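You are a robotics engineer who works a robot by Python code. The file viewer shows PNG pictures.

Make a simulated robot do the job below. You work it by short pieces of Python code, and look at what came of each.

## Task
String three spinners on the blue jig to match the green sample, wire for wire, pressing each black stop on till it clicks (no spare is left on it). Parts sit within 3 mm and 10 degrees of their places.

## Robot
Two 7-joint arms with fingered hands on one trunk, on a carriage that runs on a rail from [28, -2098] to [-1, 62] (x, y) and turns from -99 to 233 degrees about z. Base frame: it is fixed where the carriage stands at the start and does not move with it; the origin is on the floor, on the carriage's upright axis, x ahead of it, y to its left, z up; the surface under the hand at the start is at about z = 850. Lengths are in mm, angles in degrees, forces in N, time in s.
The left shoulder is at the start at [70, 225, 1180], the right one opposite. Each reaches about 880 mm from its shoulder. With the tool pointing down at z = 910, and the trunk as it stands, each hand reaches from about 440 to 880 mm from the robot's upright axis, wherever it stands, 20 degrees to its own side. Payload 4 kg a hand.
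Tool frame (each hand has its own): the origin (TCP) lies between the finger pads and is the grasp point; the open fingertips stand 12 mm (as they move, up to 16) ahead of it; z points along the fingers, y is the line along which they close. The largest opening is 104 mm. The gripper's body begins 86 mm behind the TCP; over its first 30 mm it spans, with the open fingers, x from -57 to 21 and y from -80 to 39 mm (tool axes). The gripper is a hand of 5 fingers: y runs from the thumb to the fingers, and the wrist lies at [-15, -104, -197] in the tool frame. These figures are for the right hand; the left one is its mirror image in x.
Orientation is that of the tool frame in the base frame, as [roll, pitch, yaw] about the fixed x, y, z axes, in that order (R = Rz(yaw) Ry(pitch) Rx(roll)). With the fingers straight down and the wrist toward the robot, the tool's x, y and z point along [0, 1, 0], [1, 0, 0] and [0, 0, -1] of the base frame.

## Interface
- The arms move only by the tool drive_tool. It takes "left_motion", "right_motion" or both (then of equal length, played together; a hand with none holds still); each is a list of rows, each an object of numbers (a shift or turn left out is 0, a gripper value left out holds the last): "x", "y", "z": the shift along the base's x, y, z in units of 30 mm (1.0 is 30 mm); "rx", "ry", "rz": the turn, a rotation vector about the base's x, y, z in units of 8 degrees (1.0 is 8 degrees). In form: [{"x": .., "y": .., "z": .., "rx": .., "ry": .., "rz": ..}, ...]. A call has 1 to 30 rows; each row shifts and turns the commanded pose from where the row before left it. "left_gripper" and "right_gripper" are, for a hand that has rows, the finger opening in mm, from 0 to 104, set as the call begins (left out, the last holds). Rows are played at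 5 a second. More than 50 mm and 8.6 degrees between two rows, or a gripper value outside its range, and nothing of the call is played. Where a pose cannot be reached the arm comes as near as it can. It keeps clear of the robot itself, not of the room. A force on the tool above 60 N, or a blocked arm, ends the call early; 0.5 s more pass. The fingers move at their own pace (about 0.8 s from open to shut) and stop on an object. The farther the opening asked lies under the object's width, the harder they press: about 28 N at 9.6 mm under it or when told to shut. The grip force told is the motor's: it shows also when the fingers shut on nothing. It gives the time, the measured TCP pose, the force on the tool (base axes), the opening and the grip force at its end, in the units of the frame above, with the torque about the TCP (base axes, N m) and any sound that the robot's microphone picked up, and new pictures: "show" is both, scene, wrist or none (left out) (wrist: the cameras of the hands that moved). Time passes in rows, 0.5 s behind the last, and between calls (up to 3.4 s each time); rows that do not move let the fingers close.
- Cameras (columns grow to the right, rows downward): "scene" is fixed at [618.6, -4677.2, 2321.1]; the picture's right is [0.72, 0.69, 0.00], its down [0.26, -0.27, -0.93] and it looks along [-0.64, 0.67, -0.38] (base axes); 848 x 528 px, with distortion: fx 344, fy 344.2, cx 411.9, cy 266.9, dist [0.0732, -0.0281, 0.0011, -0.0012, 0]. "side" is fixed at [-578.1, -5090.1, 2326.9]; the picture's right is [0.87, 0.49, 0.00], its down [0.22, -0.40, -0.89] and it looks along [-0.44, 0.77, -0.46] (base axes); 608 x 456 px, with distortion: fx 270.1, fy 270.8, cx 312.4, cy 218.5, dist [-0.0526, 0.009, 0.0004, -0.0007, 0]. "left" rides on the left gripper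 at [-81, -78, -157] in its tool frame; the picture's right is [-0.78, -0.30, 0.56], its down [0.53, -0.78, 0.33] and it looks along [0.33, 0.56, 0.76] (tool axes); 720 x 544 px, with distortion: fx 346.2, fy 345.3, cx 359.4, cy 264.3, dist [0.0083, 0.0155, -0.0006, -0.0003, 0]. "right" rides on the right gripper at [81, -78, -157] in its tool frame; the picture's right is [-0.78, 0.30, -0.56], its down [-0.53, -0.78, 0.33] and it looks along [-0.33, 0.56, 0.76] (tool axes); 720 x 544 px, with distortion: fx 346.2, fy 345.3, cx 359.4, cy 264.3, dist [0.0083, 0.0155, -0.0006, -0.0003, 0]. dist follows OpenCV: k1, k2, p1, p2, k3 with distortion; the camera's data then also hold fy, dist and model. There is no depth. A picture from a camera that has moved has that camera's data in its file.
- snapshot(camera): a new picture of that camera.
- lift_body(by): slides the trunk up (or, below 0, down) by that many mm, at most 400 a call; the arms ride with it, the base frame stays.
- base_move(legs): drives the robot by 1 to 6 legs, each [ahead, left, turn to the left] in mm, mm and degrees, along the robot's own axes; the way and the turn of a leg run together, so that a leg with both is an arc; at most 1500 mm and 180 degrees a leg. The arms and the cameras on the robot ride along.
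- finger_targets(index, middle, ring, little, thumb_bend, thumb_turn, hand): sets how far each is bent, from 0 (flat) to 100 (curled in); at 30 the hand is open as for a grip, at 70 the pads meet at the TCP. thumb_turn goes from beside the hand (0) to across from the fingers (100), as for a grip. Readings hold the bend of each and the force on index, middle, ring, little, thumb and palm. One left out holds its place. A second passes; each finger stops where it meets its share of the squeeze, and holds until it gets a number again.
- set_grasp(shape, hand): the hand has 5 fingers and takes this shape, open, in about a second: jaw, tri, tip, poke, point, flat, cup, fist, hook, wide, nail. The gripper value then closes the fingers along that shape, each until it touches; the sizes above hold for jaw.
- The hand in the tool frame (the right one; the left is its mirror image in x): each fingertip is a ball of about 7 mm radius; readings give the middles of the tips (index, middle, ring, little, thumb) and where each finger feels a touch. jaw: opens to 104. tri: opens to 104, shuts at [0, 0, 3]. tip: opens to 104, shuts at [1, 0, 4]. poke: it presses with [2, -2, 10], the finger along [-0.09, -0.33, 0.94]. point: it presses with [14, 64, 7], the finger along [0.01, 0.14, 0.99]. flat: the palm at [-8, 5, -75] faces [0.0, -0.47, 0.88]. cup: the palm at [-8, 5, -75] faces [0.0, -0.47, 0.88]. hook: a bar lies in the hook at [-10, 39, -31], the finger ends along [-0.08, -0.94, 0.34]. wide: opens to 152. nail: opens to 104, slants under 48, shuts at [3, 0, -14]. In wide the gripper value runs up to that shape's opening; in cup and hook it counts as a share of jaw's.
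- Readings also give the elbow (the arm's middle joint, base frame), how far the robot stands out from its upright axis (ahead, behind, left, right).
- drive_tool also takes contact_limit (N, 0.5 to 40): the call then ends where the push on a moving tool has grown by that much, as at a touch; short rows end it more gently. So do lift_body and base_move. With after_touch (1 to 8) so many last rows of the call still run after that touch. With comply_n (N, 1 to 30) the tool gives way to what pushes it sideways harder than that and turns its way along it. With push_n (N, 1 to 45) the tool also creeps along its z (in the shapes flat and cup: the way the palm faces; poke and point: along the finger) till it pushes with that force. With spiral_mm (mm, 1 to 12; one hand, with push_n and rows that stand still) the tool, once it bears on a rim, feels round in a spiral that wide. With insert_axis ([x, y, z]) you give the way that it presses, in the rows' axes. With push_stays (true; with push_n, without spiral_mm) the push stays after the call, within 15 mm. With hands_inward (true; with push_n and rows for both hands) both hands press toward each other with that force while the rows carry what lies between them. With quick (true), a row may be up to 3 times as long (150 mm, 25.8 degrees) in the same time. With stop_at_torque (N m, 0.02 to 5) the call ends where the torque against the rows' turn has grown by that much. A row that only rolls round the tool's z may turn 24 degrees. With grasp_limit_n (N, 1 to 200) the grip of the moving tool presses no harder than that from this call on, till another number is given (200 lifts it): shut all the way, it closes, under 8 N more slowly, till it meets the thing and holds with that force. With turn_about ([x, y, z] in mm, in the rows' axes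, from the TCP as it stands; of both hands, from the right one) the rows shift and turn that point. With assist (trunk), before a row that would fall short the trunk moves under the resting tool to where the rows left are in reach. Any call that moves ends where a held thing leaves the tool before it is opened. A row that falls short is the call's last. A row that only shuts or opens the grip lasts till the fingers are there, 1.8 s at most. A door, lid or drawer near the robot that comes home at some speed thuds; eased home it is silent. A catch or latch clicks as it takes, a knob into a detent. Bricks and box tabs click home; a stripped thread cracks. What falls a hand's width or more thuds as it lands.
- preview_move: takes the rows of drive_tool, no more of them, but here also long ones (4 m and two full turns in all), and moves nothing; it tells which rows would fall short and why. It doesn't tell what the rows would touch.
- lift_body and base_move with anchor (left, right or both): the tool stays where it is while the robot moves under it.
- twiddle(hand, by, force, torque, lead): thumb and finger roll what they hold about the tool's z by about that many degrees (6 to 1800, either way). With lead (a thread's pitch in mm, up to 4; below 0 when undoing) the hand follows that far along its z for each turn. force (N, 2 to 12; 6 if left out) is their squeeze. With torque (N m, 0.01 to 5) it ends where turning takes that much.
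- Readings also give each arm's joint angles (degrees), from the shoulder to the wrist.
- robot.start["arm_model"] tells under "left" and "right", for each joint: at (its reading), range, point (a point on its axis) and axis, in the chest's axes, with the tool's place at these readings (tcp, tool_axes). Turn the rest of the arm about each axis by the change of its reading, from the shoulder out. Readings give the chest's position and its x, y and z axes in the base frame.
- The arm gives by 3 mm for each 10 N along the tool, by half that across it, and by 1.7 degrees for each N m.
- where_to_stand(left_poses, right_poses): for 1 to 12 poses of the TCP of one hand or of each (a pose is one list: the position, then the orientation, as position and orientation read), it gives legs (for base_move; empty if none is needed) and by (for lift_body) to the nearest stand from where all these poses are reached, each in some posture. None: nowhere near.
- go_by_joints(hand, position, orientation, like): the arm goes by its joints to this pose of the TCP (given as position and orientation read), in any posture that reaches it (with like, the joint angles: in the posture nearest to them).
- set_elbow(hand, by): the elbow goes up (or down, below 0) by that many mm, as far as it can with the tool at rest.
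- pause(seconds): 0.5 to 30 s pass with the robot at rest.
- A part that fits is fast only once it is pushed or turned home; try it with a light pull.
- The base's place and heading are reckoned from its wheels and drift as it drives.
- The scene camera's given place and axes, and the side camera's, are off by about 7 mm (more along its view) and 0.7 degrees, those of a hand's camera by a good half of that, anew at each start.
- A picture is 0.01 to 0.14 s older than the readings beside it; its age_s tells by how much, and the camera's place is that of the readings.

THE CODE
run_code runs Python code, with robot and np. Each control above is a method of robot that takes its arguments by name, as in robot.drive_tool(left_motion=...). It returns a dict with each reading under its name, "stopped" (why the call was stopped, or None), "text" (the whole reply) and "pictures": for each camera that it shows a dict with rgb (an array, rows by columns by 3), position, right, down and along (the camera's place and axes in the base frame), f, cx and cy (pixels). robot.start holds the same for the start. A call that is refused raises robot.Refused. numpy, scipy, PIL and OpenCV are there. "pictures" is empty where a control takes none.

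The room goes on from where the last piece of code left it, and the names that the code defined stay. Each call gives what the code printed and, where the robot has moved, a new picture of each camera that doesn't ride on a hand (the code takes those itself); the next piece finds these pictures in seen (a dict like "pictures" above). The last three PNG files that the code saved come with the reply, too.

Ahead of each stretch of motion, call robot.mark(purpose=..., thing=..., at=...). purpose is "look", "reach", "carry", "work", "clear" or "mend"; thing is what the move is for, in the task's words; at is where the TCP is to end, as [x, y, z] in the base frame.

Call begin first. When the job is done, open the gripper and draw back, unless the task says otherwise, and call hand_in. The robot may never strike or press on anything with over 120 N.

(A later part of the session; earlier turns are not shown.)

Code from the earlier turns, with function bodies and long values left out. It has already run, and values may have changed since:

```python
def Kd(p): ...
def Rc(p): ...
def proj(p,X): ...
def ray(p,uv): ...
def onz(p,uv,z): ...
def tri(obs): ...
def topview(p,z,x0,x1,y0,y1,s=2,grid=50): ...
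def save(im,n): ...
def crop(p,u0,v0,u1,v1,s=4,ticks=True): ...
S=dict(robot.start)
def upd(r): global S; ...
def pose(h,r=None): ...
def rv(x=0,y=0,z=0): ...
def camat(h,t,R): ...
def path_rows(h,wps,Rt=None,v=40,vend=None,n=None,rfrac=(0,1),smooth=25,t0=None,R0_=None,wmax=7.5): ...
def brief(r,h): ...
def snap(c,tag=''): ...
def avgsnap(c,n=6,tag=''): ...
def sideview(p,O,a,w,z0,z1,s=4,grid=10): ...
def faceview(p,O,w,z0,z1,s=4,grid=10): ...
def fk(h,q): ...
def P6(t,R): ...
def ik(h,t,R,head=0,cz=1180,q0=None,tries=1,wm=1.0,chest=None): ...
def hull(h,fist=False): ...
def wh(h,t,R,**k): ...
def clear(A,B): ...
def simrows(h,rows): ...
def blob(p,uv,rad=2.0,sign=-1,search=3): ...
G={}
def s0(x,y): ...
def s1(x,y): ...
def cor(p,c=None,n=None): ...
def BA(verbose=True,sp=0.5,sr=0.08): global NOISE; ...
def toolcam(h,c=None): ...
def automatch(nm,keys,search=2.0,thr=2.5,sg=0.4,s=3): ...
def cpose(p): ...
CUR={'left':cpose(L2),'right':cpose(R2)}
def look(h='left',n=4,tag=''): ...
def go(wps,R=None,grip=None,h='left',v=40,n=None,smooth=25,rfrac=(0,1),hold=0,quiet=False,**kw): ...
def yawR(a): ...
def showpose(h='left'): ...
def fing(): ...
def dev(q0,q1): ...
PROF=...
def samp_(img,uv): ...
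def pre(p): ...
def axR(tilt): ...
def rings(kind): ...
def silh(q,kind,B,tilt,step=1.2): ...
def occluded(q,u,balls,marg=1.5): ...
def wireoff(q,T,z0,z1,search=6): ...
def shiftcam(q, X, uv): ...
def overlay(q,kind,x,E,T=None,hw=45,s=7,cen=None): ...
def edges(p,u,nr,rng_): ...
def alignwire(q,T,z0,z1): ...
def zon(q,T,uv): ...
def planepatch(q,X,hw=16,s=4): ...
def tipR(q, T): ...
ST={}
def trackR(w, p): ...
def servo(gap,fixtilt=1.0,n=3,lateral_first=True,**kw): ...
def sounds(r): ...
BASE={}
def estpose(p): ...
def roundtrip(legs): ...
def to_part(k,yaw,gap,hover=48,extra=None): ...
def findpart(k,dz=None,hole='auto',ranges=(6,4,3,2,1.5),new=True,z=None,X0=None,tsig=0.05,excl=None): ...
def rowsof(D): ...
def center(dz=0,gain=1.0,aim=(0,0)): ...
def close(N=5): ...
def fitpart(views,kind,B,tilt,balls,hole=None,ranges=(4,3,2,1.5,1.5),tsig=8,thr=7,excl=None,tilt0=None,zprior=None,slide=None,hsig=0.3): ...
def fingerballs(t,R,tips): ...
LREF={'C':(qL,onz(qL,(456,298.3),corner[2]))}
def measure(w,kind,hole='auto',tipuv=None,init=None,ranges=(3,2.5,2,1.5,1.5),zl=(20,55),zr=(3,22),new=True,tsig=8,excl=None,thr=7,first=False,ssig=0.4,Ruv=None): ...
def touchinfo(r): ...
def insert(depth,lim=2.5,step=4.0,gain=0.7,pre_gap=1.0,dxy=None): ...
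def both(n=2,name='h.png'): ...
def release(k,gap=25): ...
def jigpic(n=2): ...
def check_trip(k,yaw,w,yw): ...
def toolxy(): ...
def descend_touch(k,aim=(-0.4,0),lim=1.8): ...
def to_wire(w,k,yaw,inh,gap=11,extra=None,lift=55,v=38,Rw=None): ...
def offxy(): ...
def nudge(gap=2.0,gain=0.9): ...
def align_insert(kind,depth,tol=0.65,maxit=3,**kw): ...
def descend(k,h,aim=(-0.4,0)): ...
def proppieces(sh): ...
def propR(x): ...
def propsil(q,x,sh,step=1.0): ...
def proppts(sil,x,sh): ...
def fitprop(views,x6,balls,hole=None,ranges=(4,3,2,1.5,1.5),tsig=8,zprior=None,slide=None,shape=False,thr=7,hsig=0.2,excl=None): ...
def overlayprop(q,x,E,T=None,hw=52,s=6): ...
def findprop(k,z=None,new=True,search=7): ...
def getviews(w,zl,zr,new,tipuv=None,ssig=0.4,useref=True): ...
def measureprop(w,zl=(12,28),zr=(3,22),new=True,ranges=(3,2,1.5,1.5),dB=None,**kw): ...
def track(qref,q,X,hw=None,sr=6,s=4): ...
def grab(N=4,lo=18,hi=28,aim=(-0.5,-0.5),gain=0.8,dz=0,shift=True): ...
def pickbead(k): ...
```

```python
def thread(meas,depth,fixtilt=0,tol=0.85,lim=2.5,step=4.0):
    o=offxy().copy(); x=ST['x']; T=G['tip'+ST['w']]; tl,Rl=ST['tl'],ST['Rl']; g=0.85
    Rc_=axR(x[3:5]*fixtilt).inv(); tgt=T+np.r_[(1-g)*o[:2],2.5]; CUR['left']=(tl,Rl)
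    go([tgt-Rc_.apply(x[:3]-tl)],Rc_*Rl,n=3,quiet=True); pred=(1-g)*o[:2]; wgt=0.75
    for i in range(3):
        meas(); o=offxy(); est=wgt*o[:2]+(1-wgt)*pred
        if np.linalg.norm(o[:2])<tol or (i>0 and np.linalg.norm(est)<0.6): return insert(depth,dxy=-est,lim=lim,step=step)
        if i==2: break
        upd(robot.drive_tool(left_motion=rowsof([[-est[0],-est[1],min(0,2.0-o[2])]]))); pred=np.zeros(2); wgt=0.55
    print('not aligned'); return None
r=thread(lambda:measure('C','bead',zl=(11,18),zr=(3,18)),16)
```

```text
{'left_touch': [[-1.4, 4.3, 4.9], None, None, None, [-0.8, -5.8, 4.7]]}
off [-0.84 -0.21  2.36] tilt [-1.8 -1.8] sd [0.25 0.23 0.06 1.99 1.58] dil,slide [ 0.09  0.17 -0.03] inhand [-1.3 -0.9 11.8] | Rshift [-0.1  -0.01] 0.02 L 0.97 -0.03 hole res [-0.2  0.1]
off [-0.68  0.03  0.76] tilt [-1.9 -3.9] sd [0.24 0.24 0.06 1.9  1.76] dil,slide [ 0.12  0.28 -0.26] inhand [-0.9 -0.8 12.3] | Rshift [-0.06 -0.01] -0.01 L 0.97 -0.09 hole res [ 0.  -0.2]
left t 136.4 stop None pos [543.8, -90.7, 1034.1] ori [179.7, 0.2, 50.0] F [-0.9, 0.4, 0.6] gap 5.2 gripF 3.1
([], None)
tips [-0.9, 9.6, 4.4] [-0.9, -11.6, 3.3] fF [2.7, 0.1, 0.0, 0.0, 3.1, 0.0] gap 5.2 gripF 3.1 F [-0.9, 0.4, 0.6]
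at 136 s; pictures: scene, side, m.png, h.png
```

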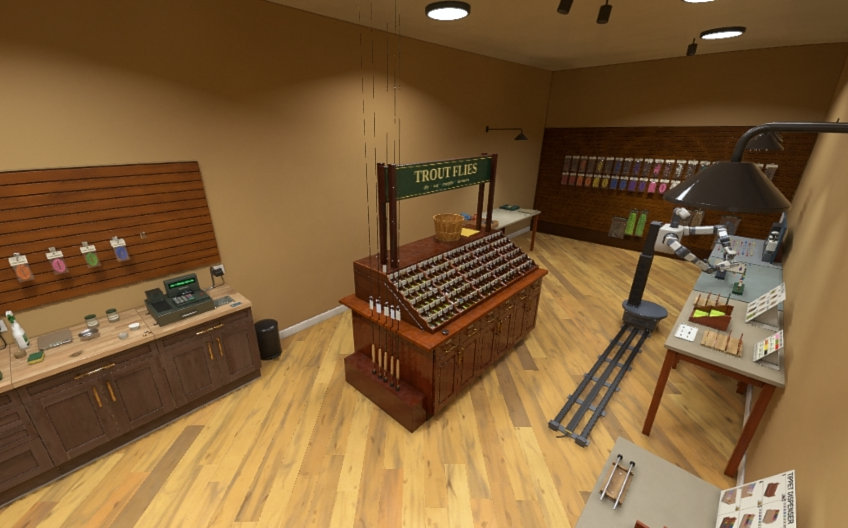

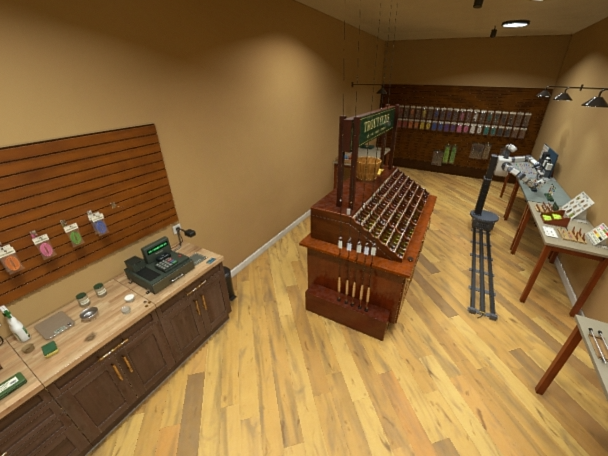

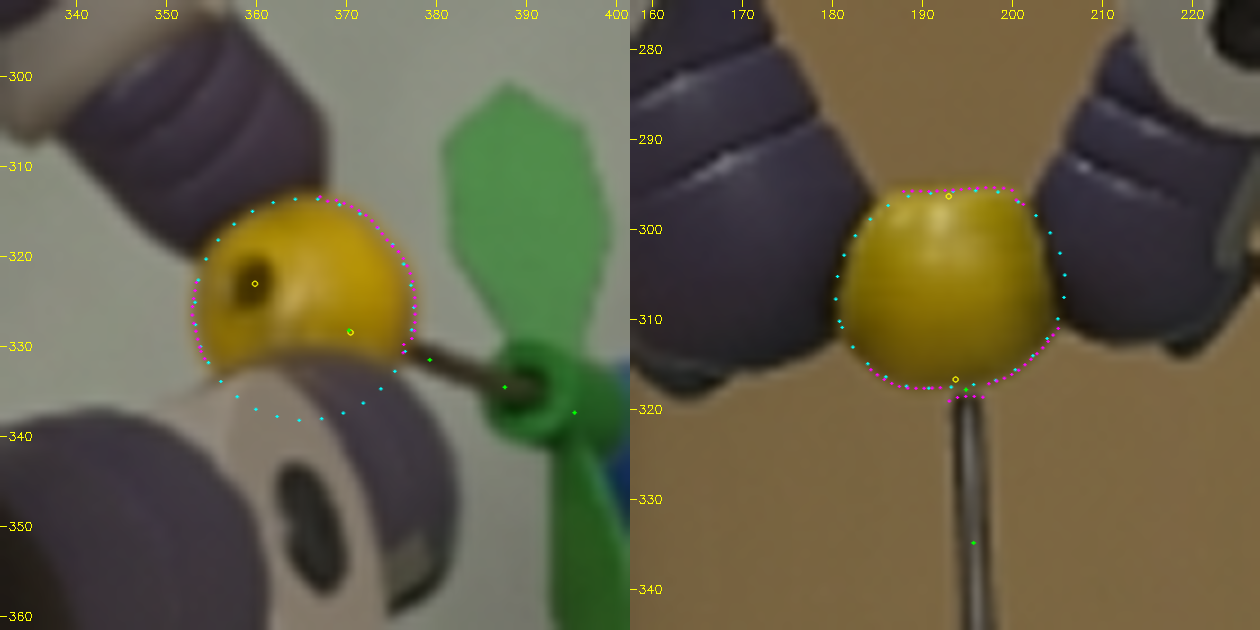

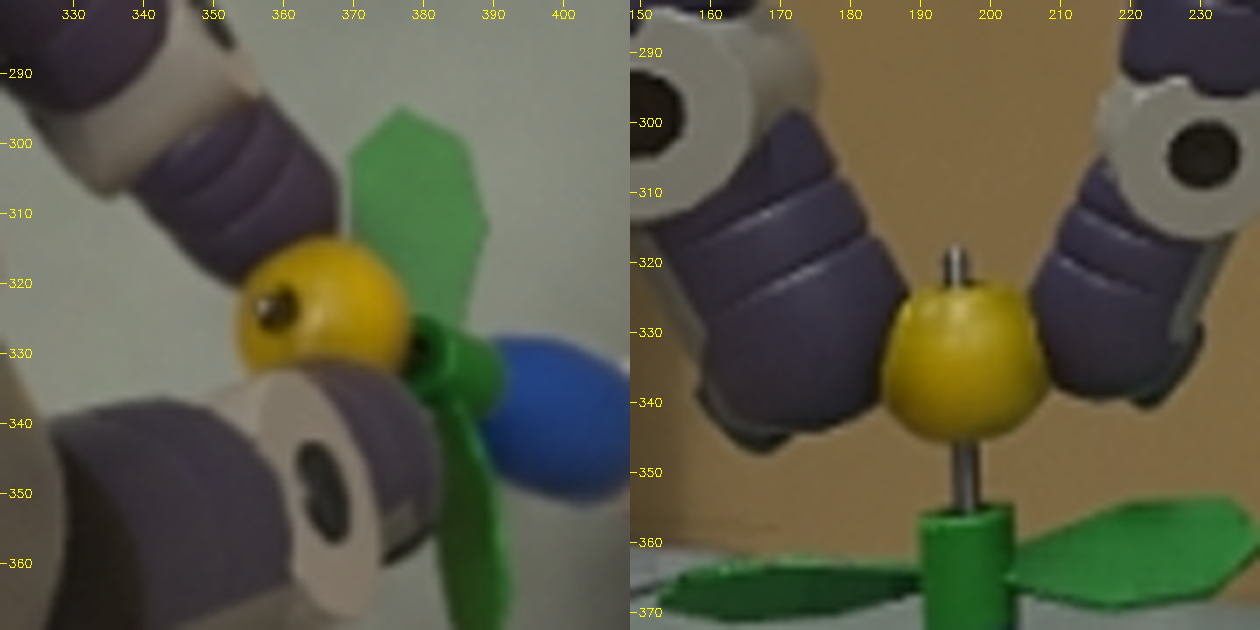

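```python
release('yellow_b',24)
if check_trip('stop_n',-80,'C',-40):
    BASE['stop_n'][:2]=[435.5,228.7]
    to_part('stop_n',-80,23,hover=36); x=findpart('stop_n',hole=None); jigpic()
    p=ST['pL']; q=dict(p); q['rgb']=np.clip((p['rgb'].astype(float)/255)**0.55*300,0,255).astype(np.uint8); save(crop(q,330,280,430,380,8),'l.png')
```

```text
released ([], None) []
trip stop_n -80 every row is in reach
left t 141.1 stop None pos [434.8, 231.2, 886.3] ori [-179.9, -0.1, 10.1] F [-0.6, -0.1, -0.3] gap 21.0 gripF 0.0
[77.5, 71.3, -92.9, 114.7, 106.7, -50.1, -47.5]
stop_n at [433.98 229.63 849.6 ] tilt [-0.  0.] d(prev) [-1.5  0.9] tool [-0.52  1.23 37.17] tcp [434.3 230.8 886.8] rot [  0.2   0.1 -79.9] dil -0.64 hole res None
at 141 s; pictures: scene, side, m.png, r.png, l.png
```

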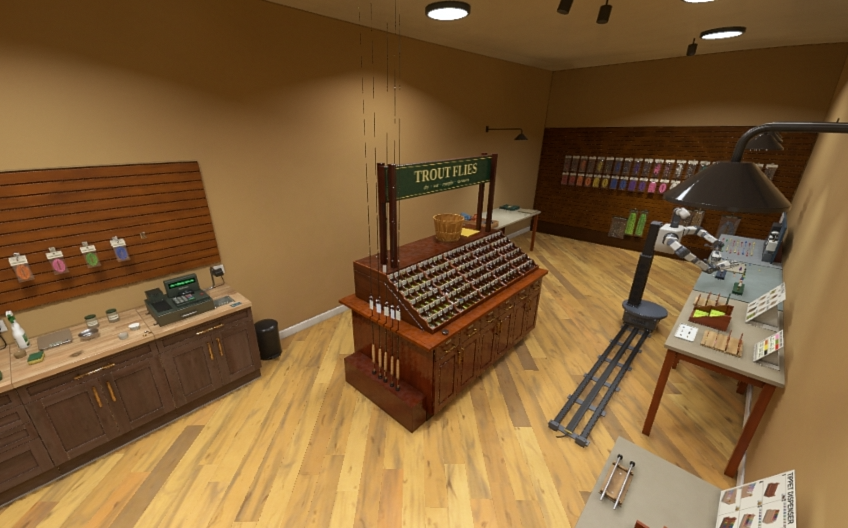

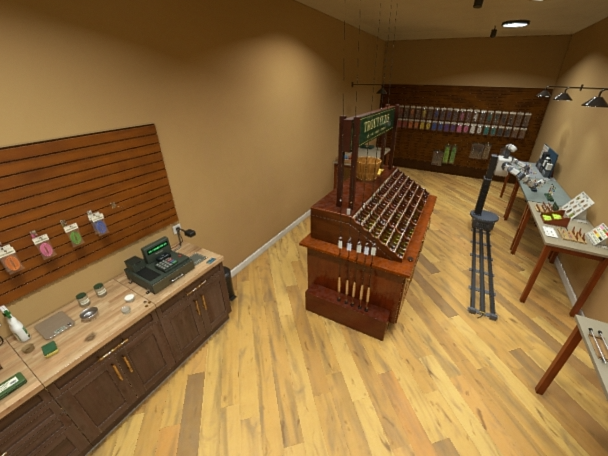

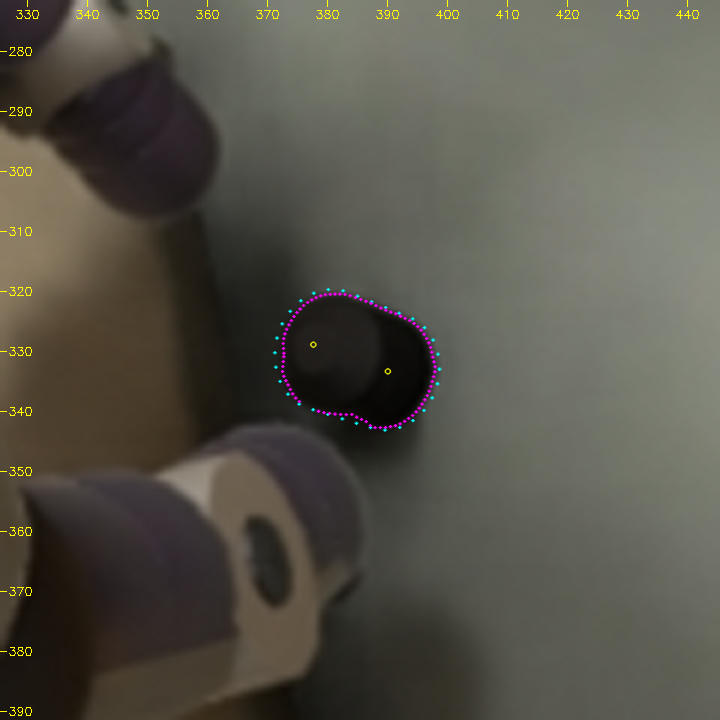

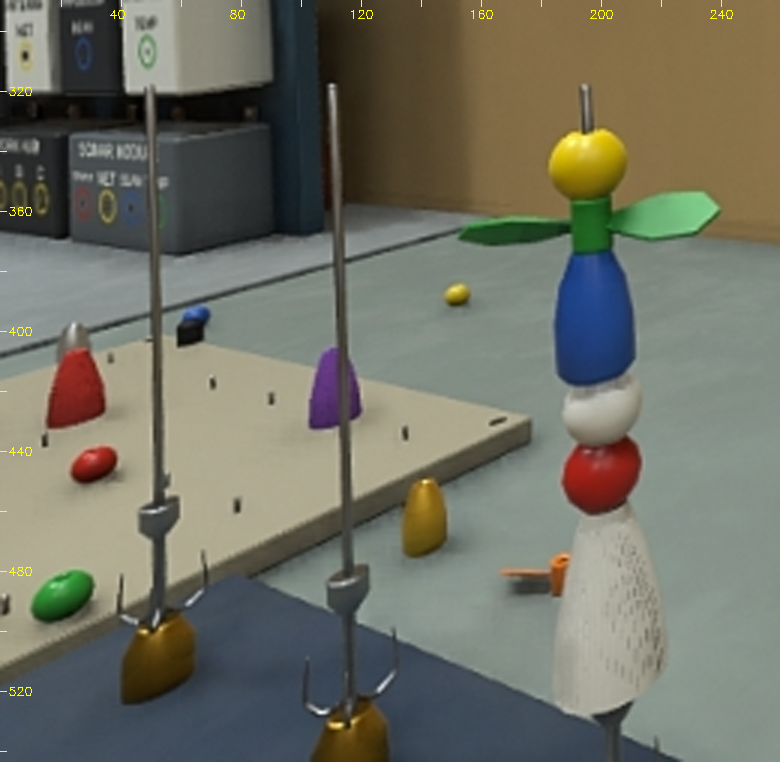

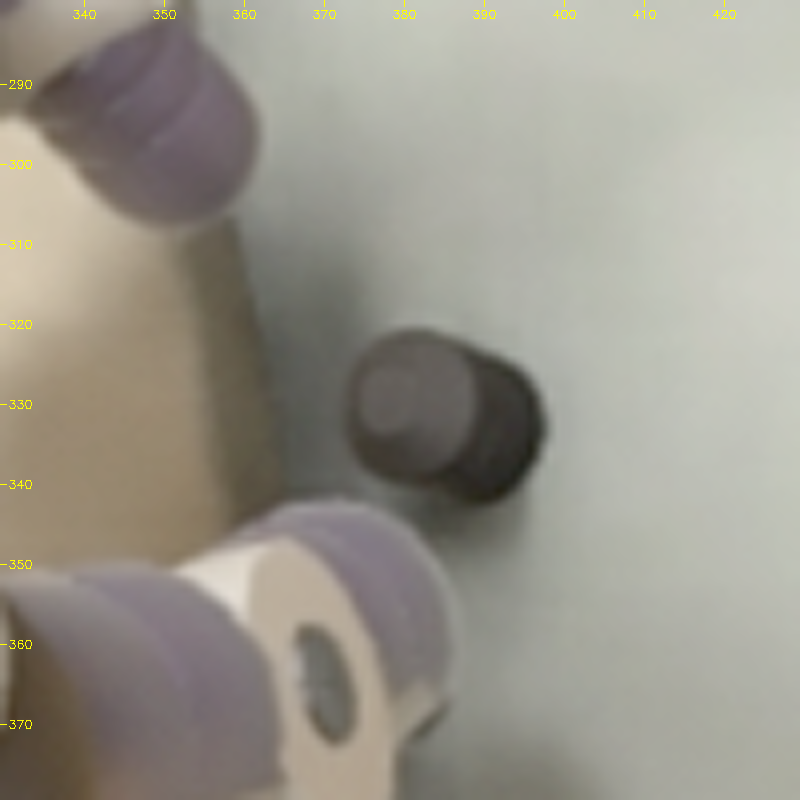

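```python
PROF['stop']=[(0,5.7),(11.5,5.7),(14,3.0)]
x=findpart('stop_n',hole=None,new=False,X0=ST['fx'][:3],ranges=(3,2,1.5))
def pickstop(k,N=5):
    r=descend_touch(k,aim=(-0.5,-0.3))
    if not r['stopped']: print('no touch'); return False
    x=findpart(k,z=BASE[k][2]+12.2,hole=None,ranges=(4,3,2,1.5)); o=toolxy()
    if abs(o[0]+0.5)>2.0 or abs(o[1])>3: print('off centre'); return False
    return grab(N,dz=0.3,lo=16)
ok=pickstop('stop_n')
```

```text
stop_n at [434.23 229.5  849.6 ] tilt [-0.  0.] d(prev) [-1.3  0.8] tool [-0.29  1.4  37.17] tcp [434.3 230.8 886.8] rot [  0.2   0.1 -79.9] dil 0.07 hole res None
([], "stopped in row 7 (left hand): the force on the tool changed by as much as was asked; the commanded pose now lies on the row's line, as far along as the tool got") [435.4, 227.9, 862.2] None
tips [0.0, 17.9, 2.7] [-0.4, -20.1, 3.6] fF [0.1, 0.1, 0.0, 0.1, 0.0, 0.0] gap 24.4 gripF 0.3 F [0.4, 0.8, 0.4]
stop_n at [435.08 229.75 849.6 ] tilt [-0. -0.] d(prev) [0.8 0.2] tool [-0.15 -1.6  12.21] tcp [435.5 228.1 861.8] rot [  0.3   0.1 -79.9] dil 0.22 hole res None
tips [-0.9, 10.2, 3.8] [0.3, -10.8, 2.3] fF [4.8, 0.0, 0.0, 0.1, 4.8, 0.1] gap 8.8 gripF 5.4 F [0.2, -0.6, 0.4]
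touch [[-1.4, 6.6, 4.1], None, None, None, [-0.3, -6.2, 3.1]] t 144.6
span 21.0 mid -0.3 ok True
at 145 s; pictures: scene, side, m.png, g.png
```

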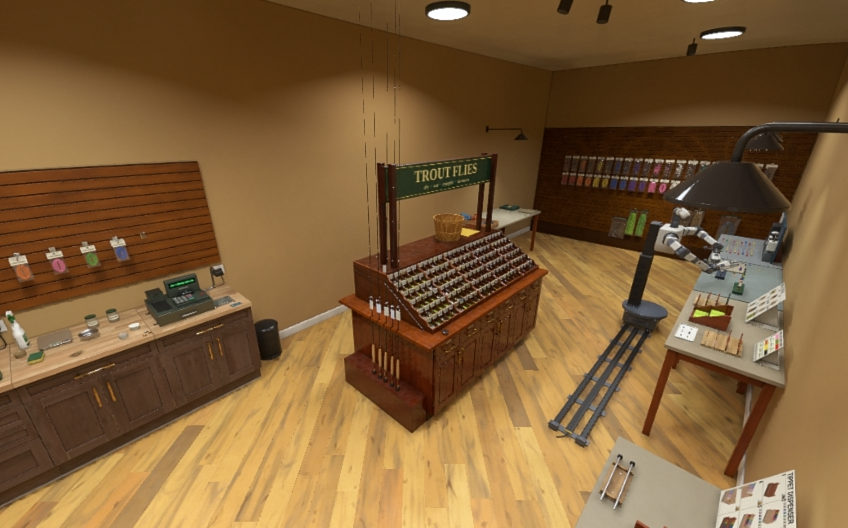

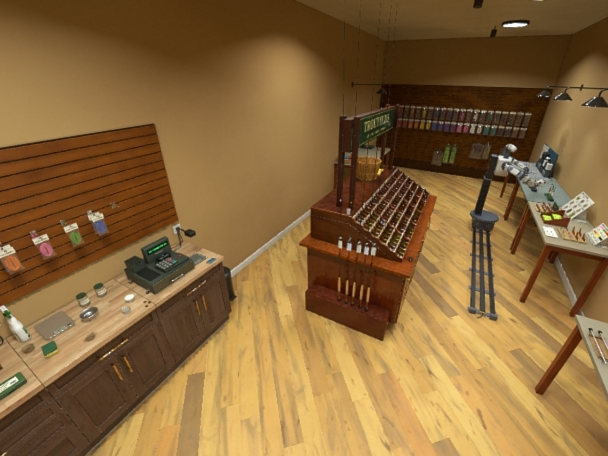

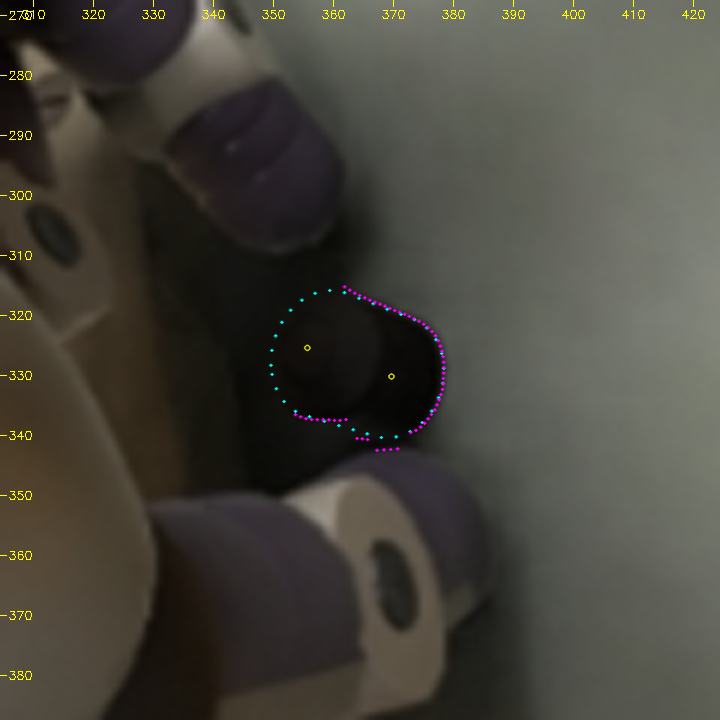

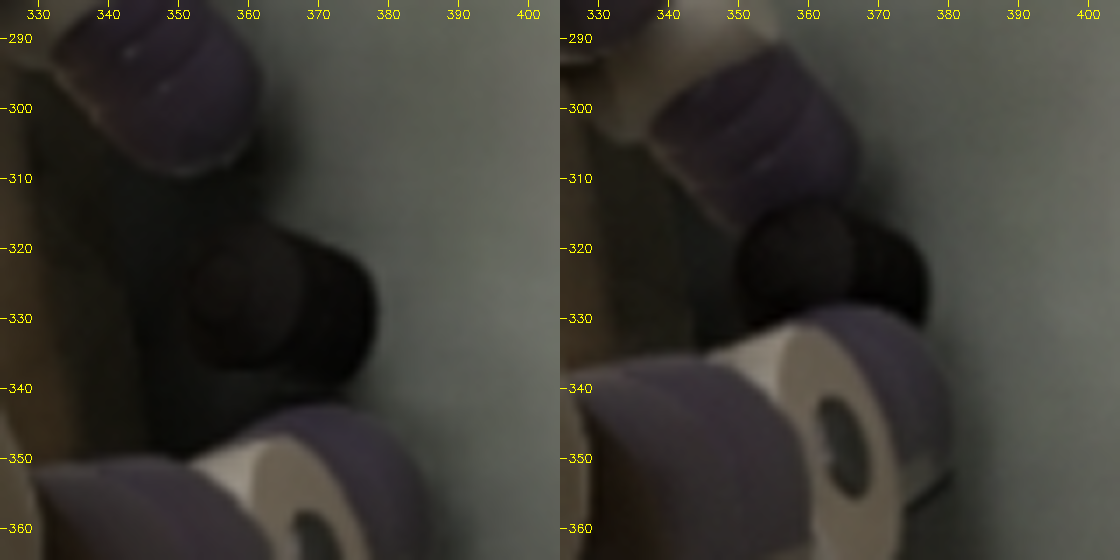

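```python
if to_wire('C','stop_n',-40,[-0.3,0.3,12.8],lift=50): x=measure('C','stop',hole=None,ranges=(5,4,3,2,1.5),zl=(1,5),zr=(2,7))
```

```text
left t 148.4 stop None pos [540.9, -90.2, 1061.6] ori [179.9, 0.0, 49.7] F [0.5, 0.9, -0.6] gap 9.2 gripF 4.9
{'left_touch': [[-0.4, 7.1, 4.5], None, None, None, [0.3, -4.9, 2.8]]}
[101.8, 16.1, -91.1, 96.0, 76.0, -63.2, 45.5]
tips [-0.9, 10.0, 3.6] [0.3, -10.8, 2.3] fF [4.0, 0.0, 0.0, 0.0, 4.0, 0.1] gap 9.2 gripF 4.9 F [0.5, 0.9, -0.6]
off [ 0.02 -0.62 13.36] tilt [ 1. -1.] sd [0.18 0.13 0.09 1.2  1.1 ] dil,slide [-0.11  0.01  0.27] inhand [-0.3  0.9 12. ] | Rshift [ 0.02 -0.05] 0.11 L 0.97 0.23 hole res None
at 148 s; pictures: scene, side, m.png
```

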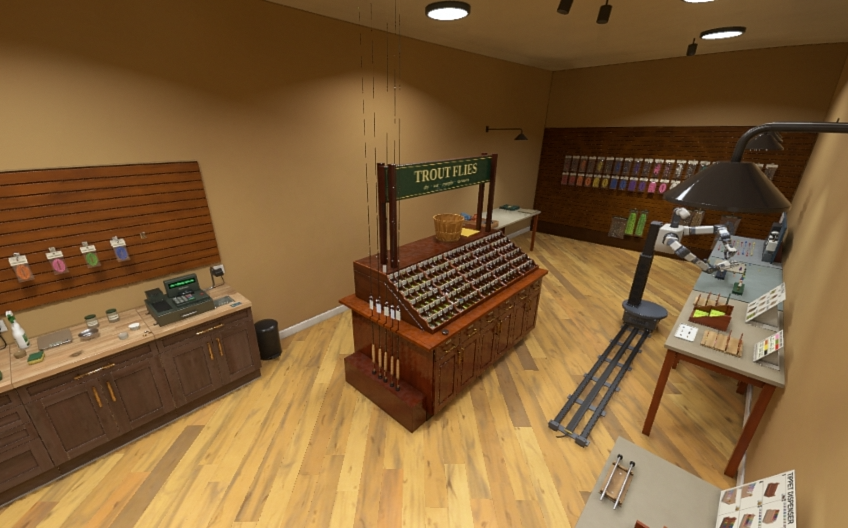

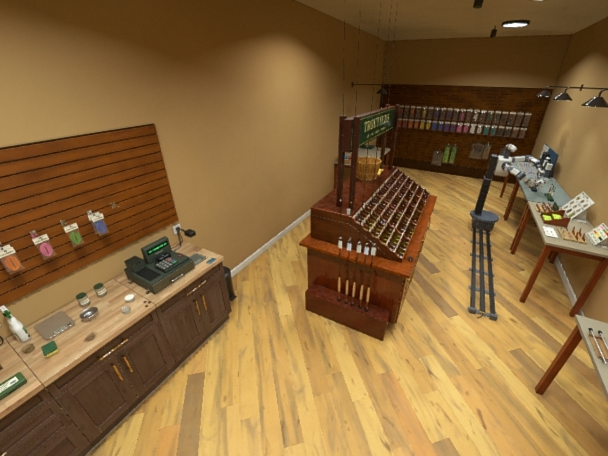

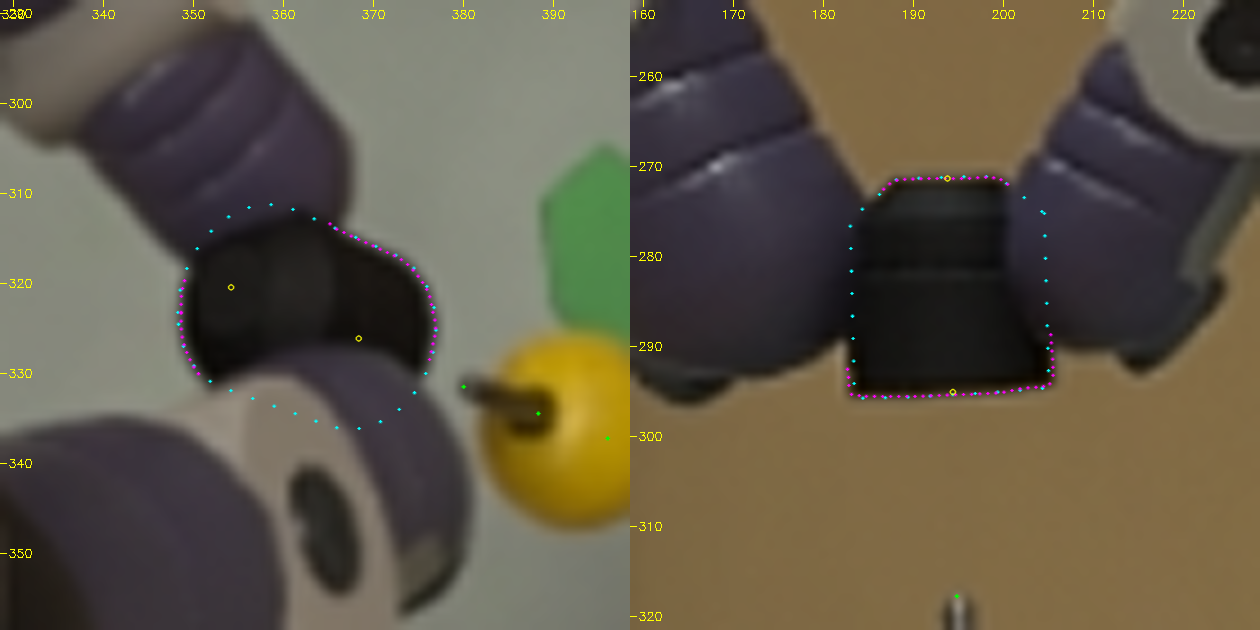

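```python
def bladeref(w,az):
    T=G['tip'+w]; d=np.array([np.cos(np.radians(az)),np.sin(np.radians(az))]); d*=np.sign(-d[1]) 
    return (ST['qL'],np.r_[T[:2]+17*d,1009.5])
LREF['C']=bladeref('C',126)
robot.mark(purpose='work',thing='black stop',at=[542,-91,1040])
r=thread(lambda:measure('C','stop',hole=None,zl=None,zr=(2,7),ssig=0.3),7.5,lim=3.0,step=1.0,tol=0.75)
```

```text
{'left_touch': [[-0.6, 7.1, 3.2], None, None, None, [0.3, -4.8, 3.0]]}
off [0.16 0.66 2.81] tilt [ 1.1 -0.3] sd [0.17 0.13 0.08 1.15 1.1 ] dil,slide [-0.09  0.07  0.14] inhand [-0.4  0.8 11.8] | Rshift [-0.2   0.04] 0.02 L 0.97 0 hole res None
left t 151.6 stop None pos [540.2, -91.1, 1040.6] ori [179.7, 0.0, 49.6] F [-0.5, -1.3, 1.0] gap 7.9 gripF 2.8
([], None)
tips [-0.9, 10.0, 3.6] [-1.1, -10.2, 2.3] fF [3.9, 0.1, 0.0, 0.0, 4.4, 0.0] gap 7.9 gripF 2.8 F [-0.5, -1.3, 1.0]
at 152 s; pictures: scene, side, m.png, h.png
```

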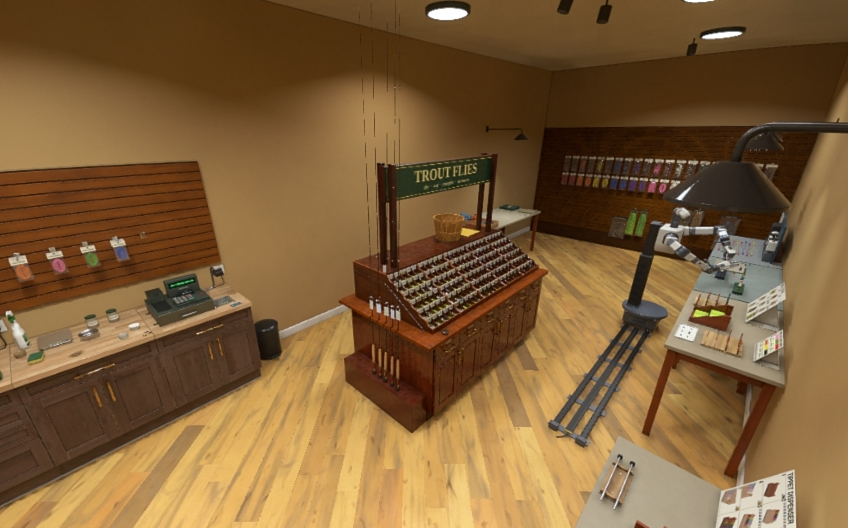

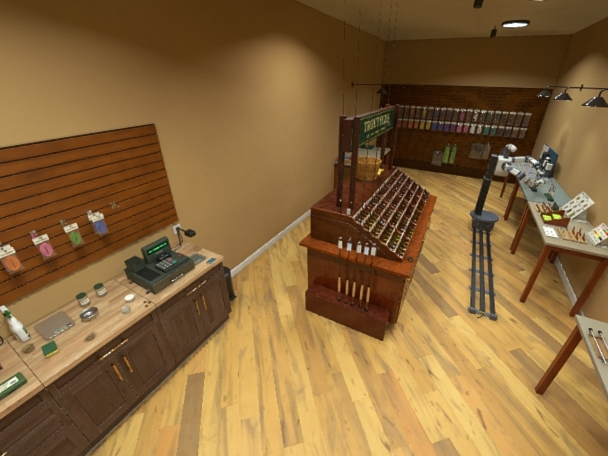

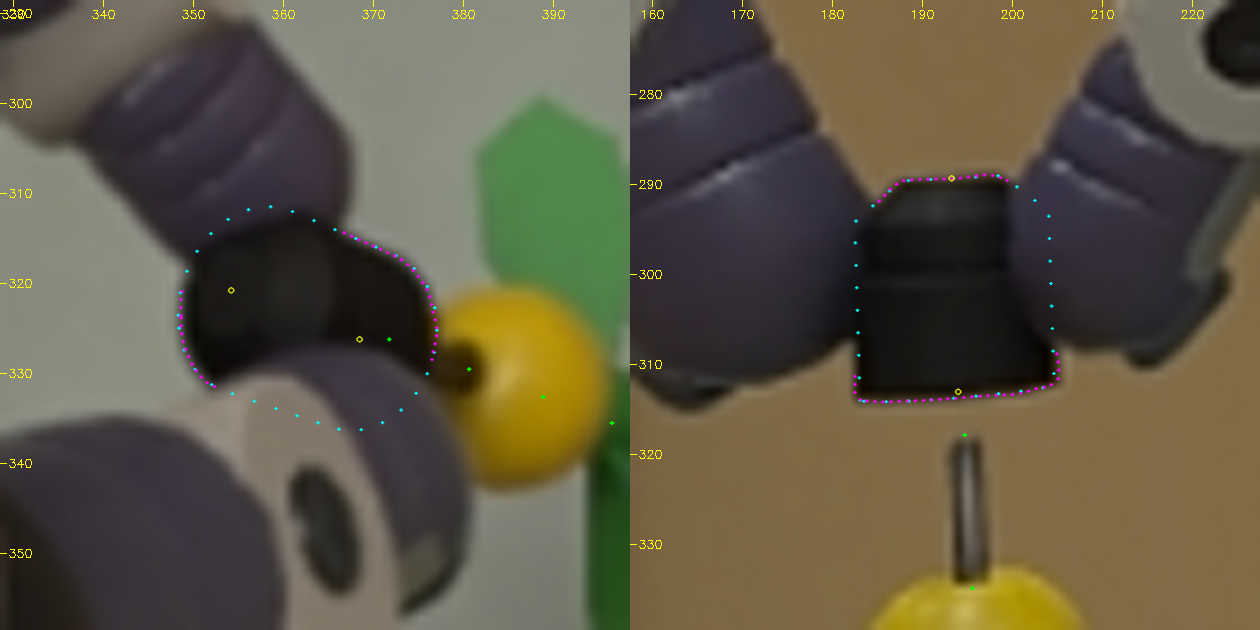

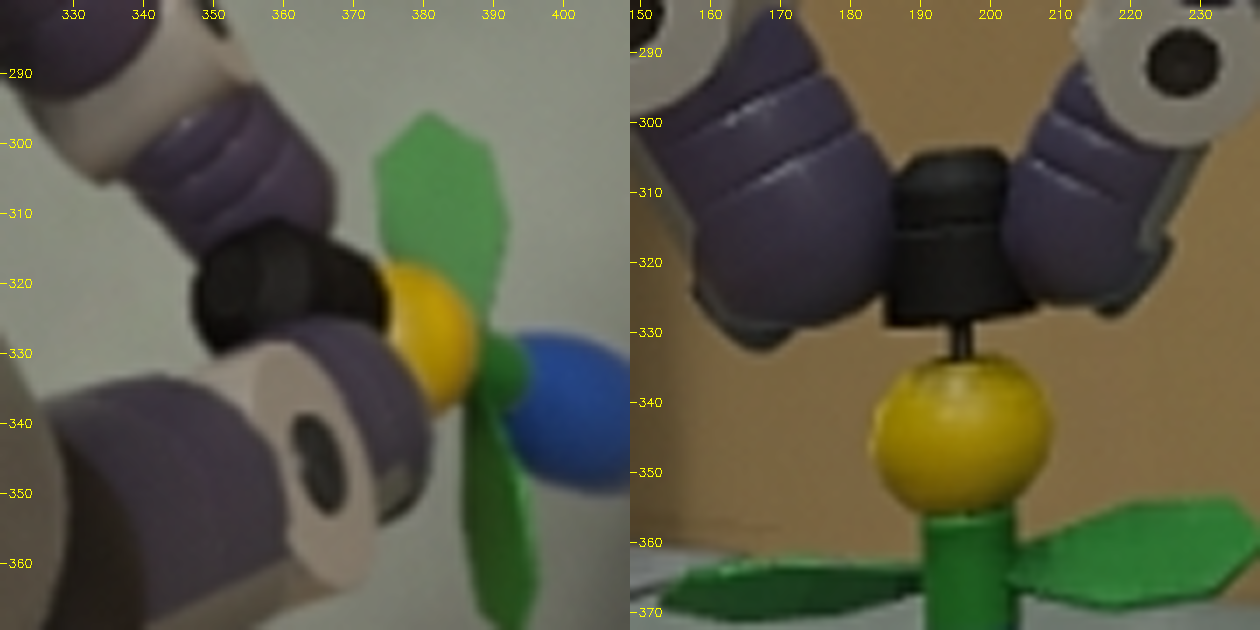

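```python
def rep(r): print('heard',r.get('heard'),'| stop',r['stopped'],'| mean F',r.get('left_mean force'),'F',r['left_contact_force'],'z',r['left_position'][2],'t',r['clock'],[k for k in r if k not in robot.start and k not in('heard','left_touch') and 'joints allow' not in k and 'mean' not in k]); fing()
r=upd(robot.drive_tool(left_motion=[dict(x=0)]*3,left_gripper=0,grasp_limit_n=13)); rep(r); both(name='g.png')
if not r.get('heard'):
    r=upd(robot.drive_tool(left_motion=rowsof([[0,0,-0.6]]*6+[[0,0,0]]*2),contact_limit=14)); rep(r); both()
```

```text
heard None | stop None | mean F [-0.34, -0.53, 1.12] F [-0.7, -0.4, 0.6] z 1040.3 t 152.4 []
tips [-0.9, 10.0, 3.6] [-1.1, -10.2, 2.3] fF [4.2, 0.1, 0.0, 0.0, 4.8, 0.0] gap 7.3 gripF 6.0 F [-0.7, -0.4, 0.6]
heard None | stop None | mean F [-0.3, 0.43, 2.46] F [0.3, 0.0, 2.7] z 1038.6 t 154.2 []
tips [-2.9, 7.8, 2.5] [0.4, -8.7, 1.4] fF [11.8, 0.1, 0.1, 0.0, 11.6, 0.0] gap 7.0 gripF 13.1 F [0.3, 0.0, 2.7]
at 154 s; pictures: scene, side, g.png, h.png
```

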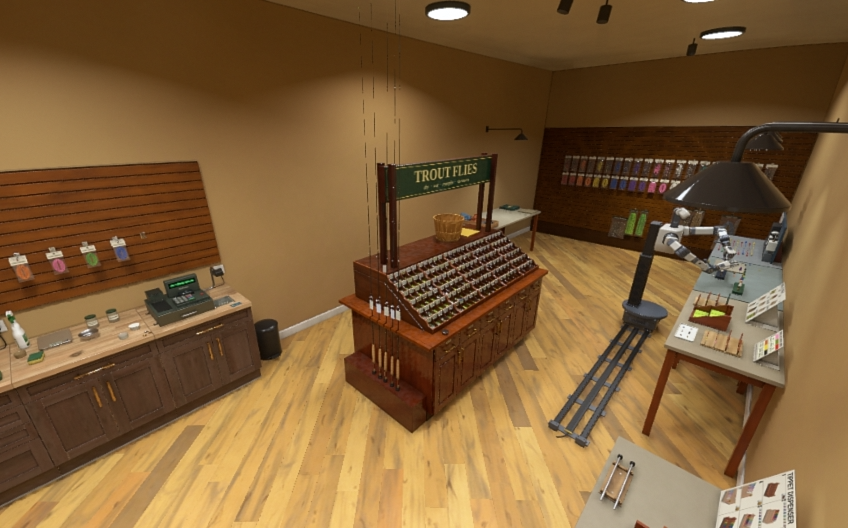

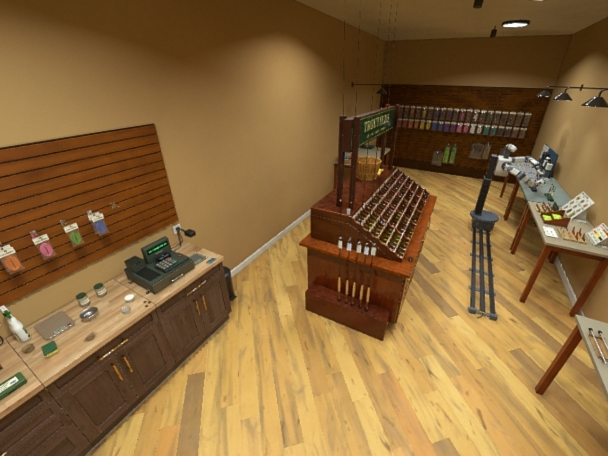

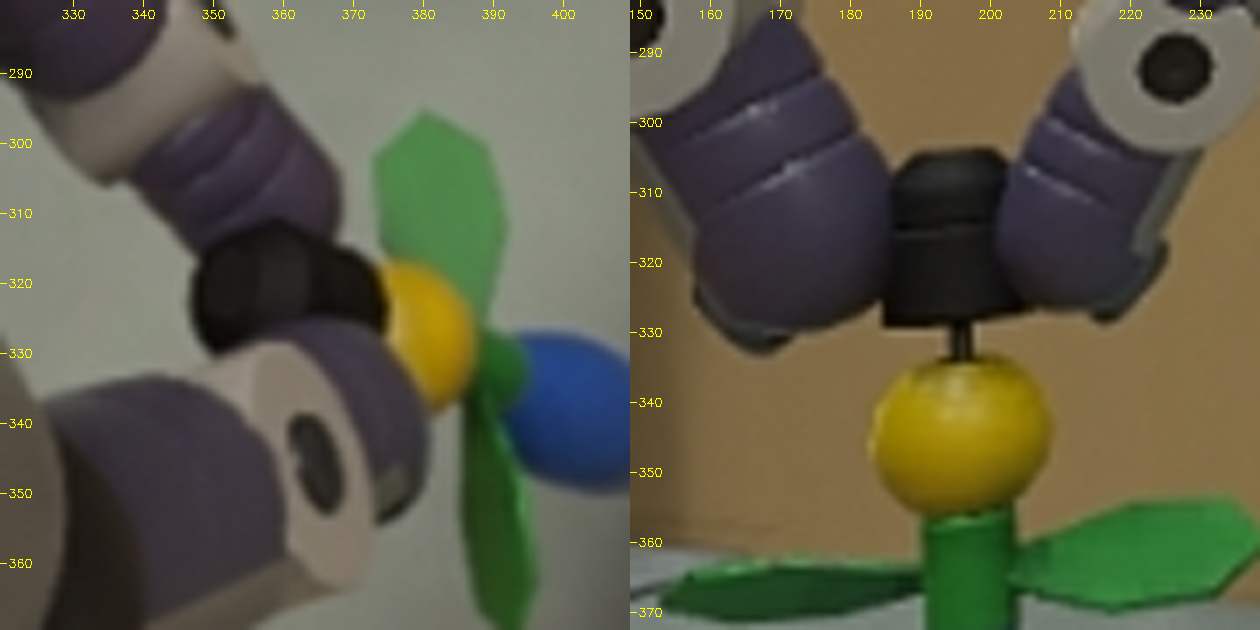

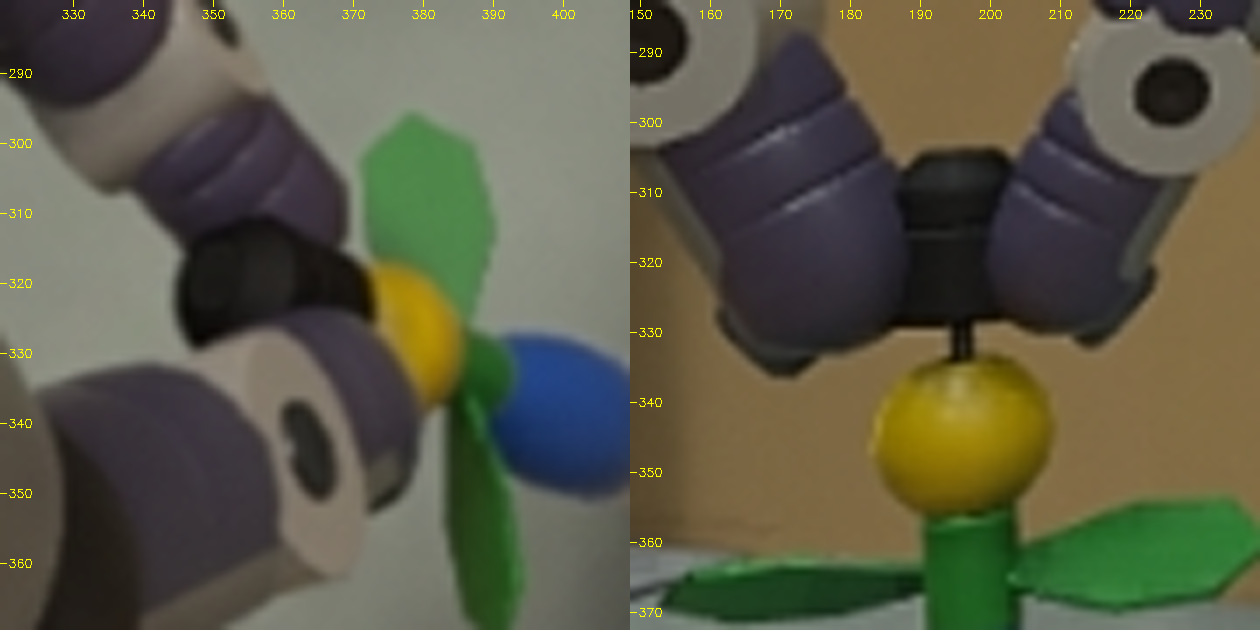

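```python
r=upd(robot.drive_tool(left_motion=rowsof([[0,0,0],[0,0,0],[0,0,6],[0,0,9],[0,0,6]]),left_gripper=20)); rep(r)
x=measure('C','stop',hole=None,zl=None,zr=None,ssig=0.3,init=(np.array([0,0.8,29.5]),np.array([0,0,-1.])),ranges=(5,4,3,2,1.5))
```

```text
heard None | stop None | mean F None F [0.0, -0.2, -0.6] z 1058.9 t 156.4 []
tips [0.0, 17.5, 3.7] [0.5, -17.8, 2.5] fF [0.0, 0.1, 0.0, 0.0, 0.0, 0.0] gap 20.4 gripF 0.2 F [0.0, -0.2, -0.6]
off [ 0.21  0.43 -5.98] tilt [0.6 0.4] sd [0.12 0.09 0.05 0.81 0.63] dil,slide [0.04 0.21 0.02] inhand [ 0.4  1.1 28.9] | Rshift [ 0.02 -0.  ] 0 L 0.87 0 hole res None
at 156 s; pictures: scene, side, m.png
```

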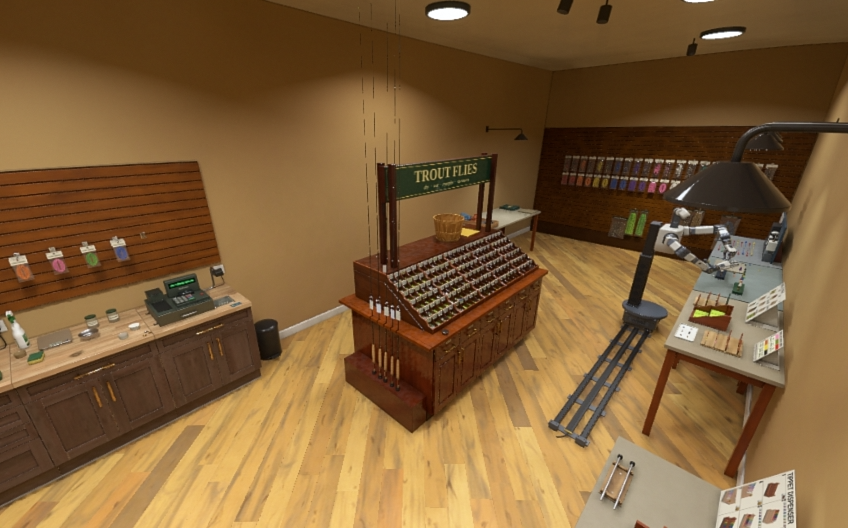

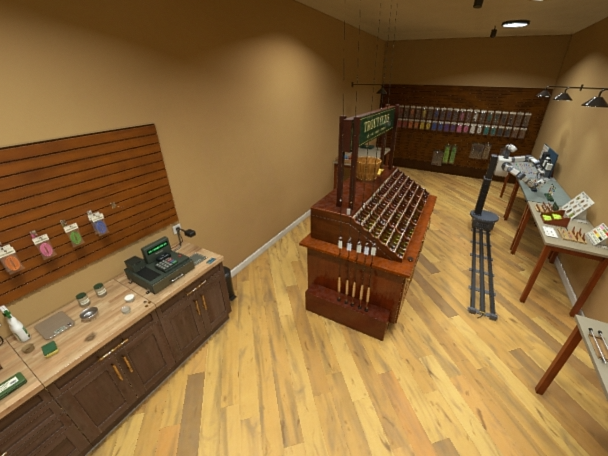

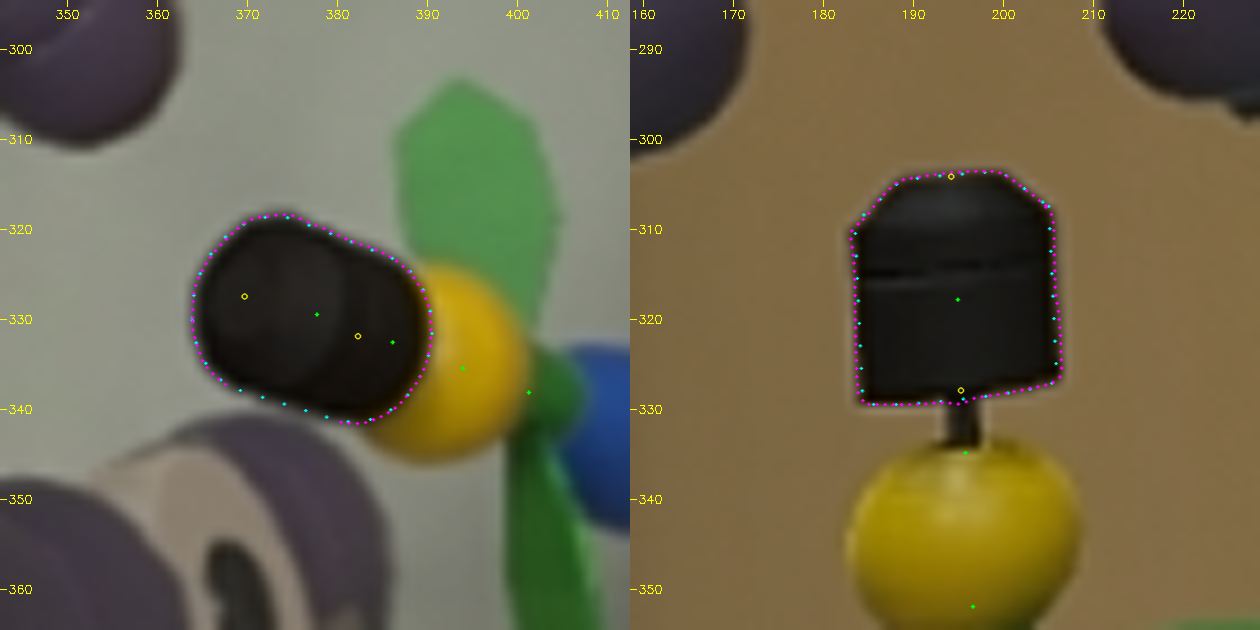

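```python
def press(lim=12,aim=(-0.6,-1.0),n=14):
    B=ST['inhand'][0]; Rl=ST['Rl']; d=0.85*Rl.apply([B[0]-aim[0],B[1]-aim[1],0]); free=B[2]-14-11.0
    D=[[d[0],d[1],0],[0,0,0],[0,0,0],[0,0,-max(free,0)/2],[0,0,-max(free,0)/2]]+[[0,0,-0.8]]*n
    r=upd(robot.drive_tool(left_motion=rowsof(D),left_gripper=0,contact_limit=lim)); rep(r); print(r.get('left_touch')); both(); return r
r=press(12)
```

```text
heard snap | stop stopped in row 19 (left hand): the force on the tool changed by as much as was asked; the commanded pose now lies on the row's line, as far along as the tool got | mean F None F [-0.6, -1.2, 3.9] z 1052.6 t 160.7 ['stopped in row 19 (left hand)']
tips [-2.3, 2.9, 4.1] [0.1, -5.5, 2.6] fF [0.0, 0.0, 0.1, 0.1, 0.1, 0.1] gap 0.0 gripF 13.6 F [-0.6, -1.2, 3.9]
None
at 161 s; pictures: scene, side, h.png
```

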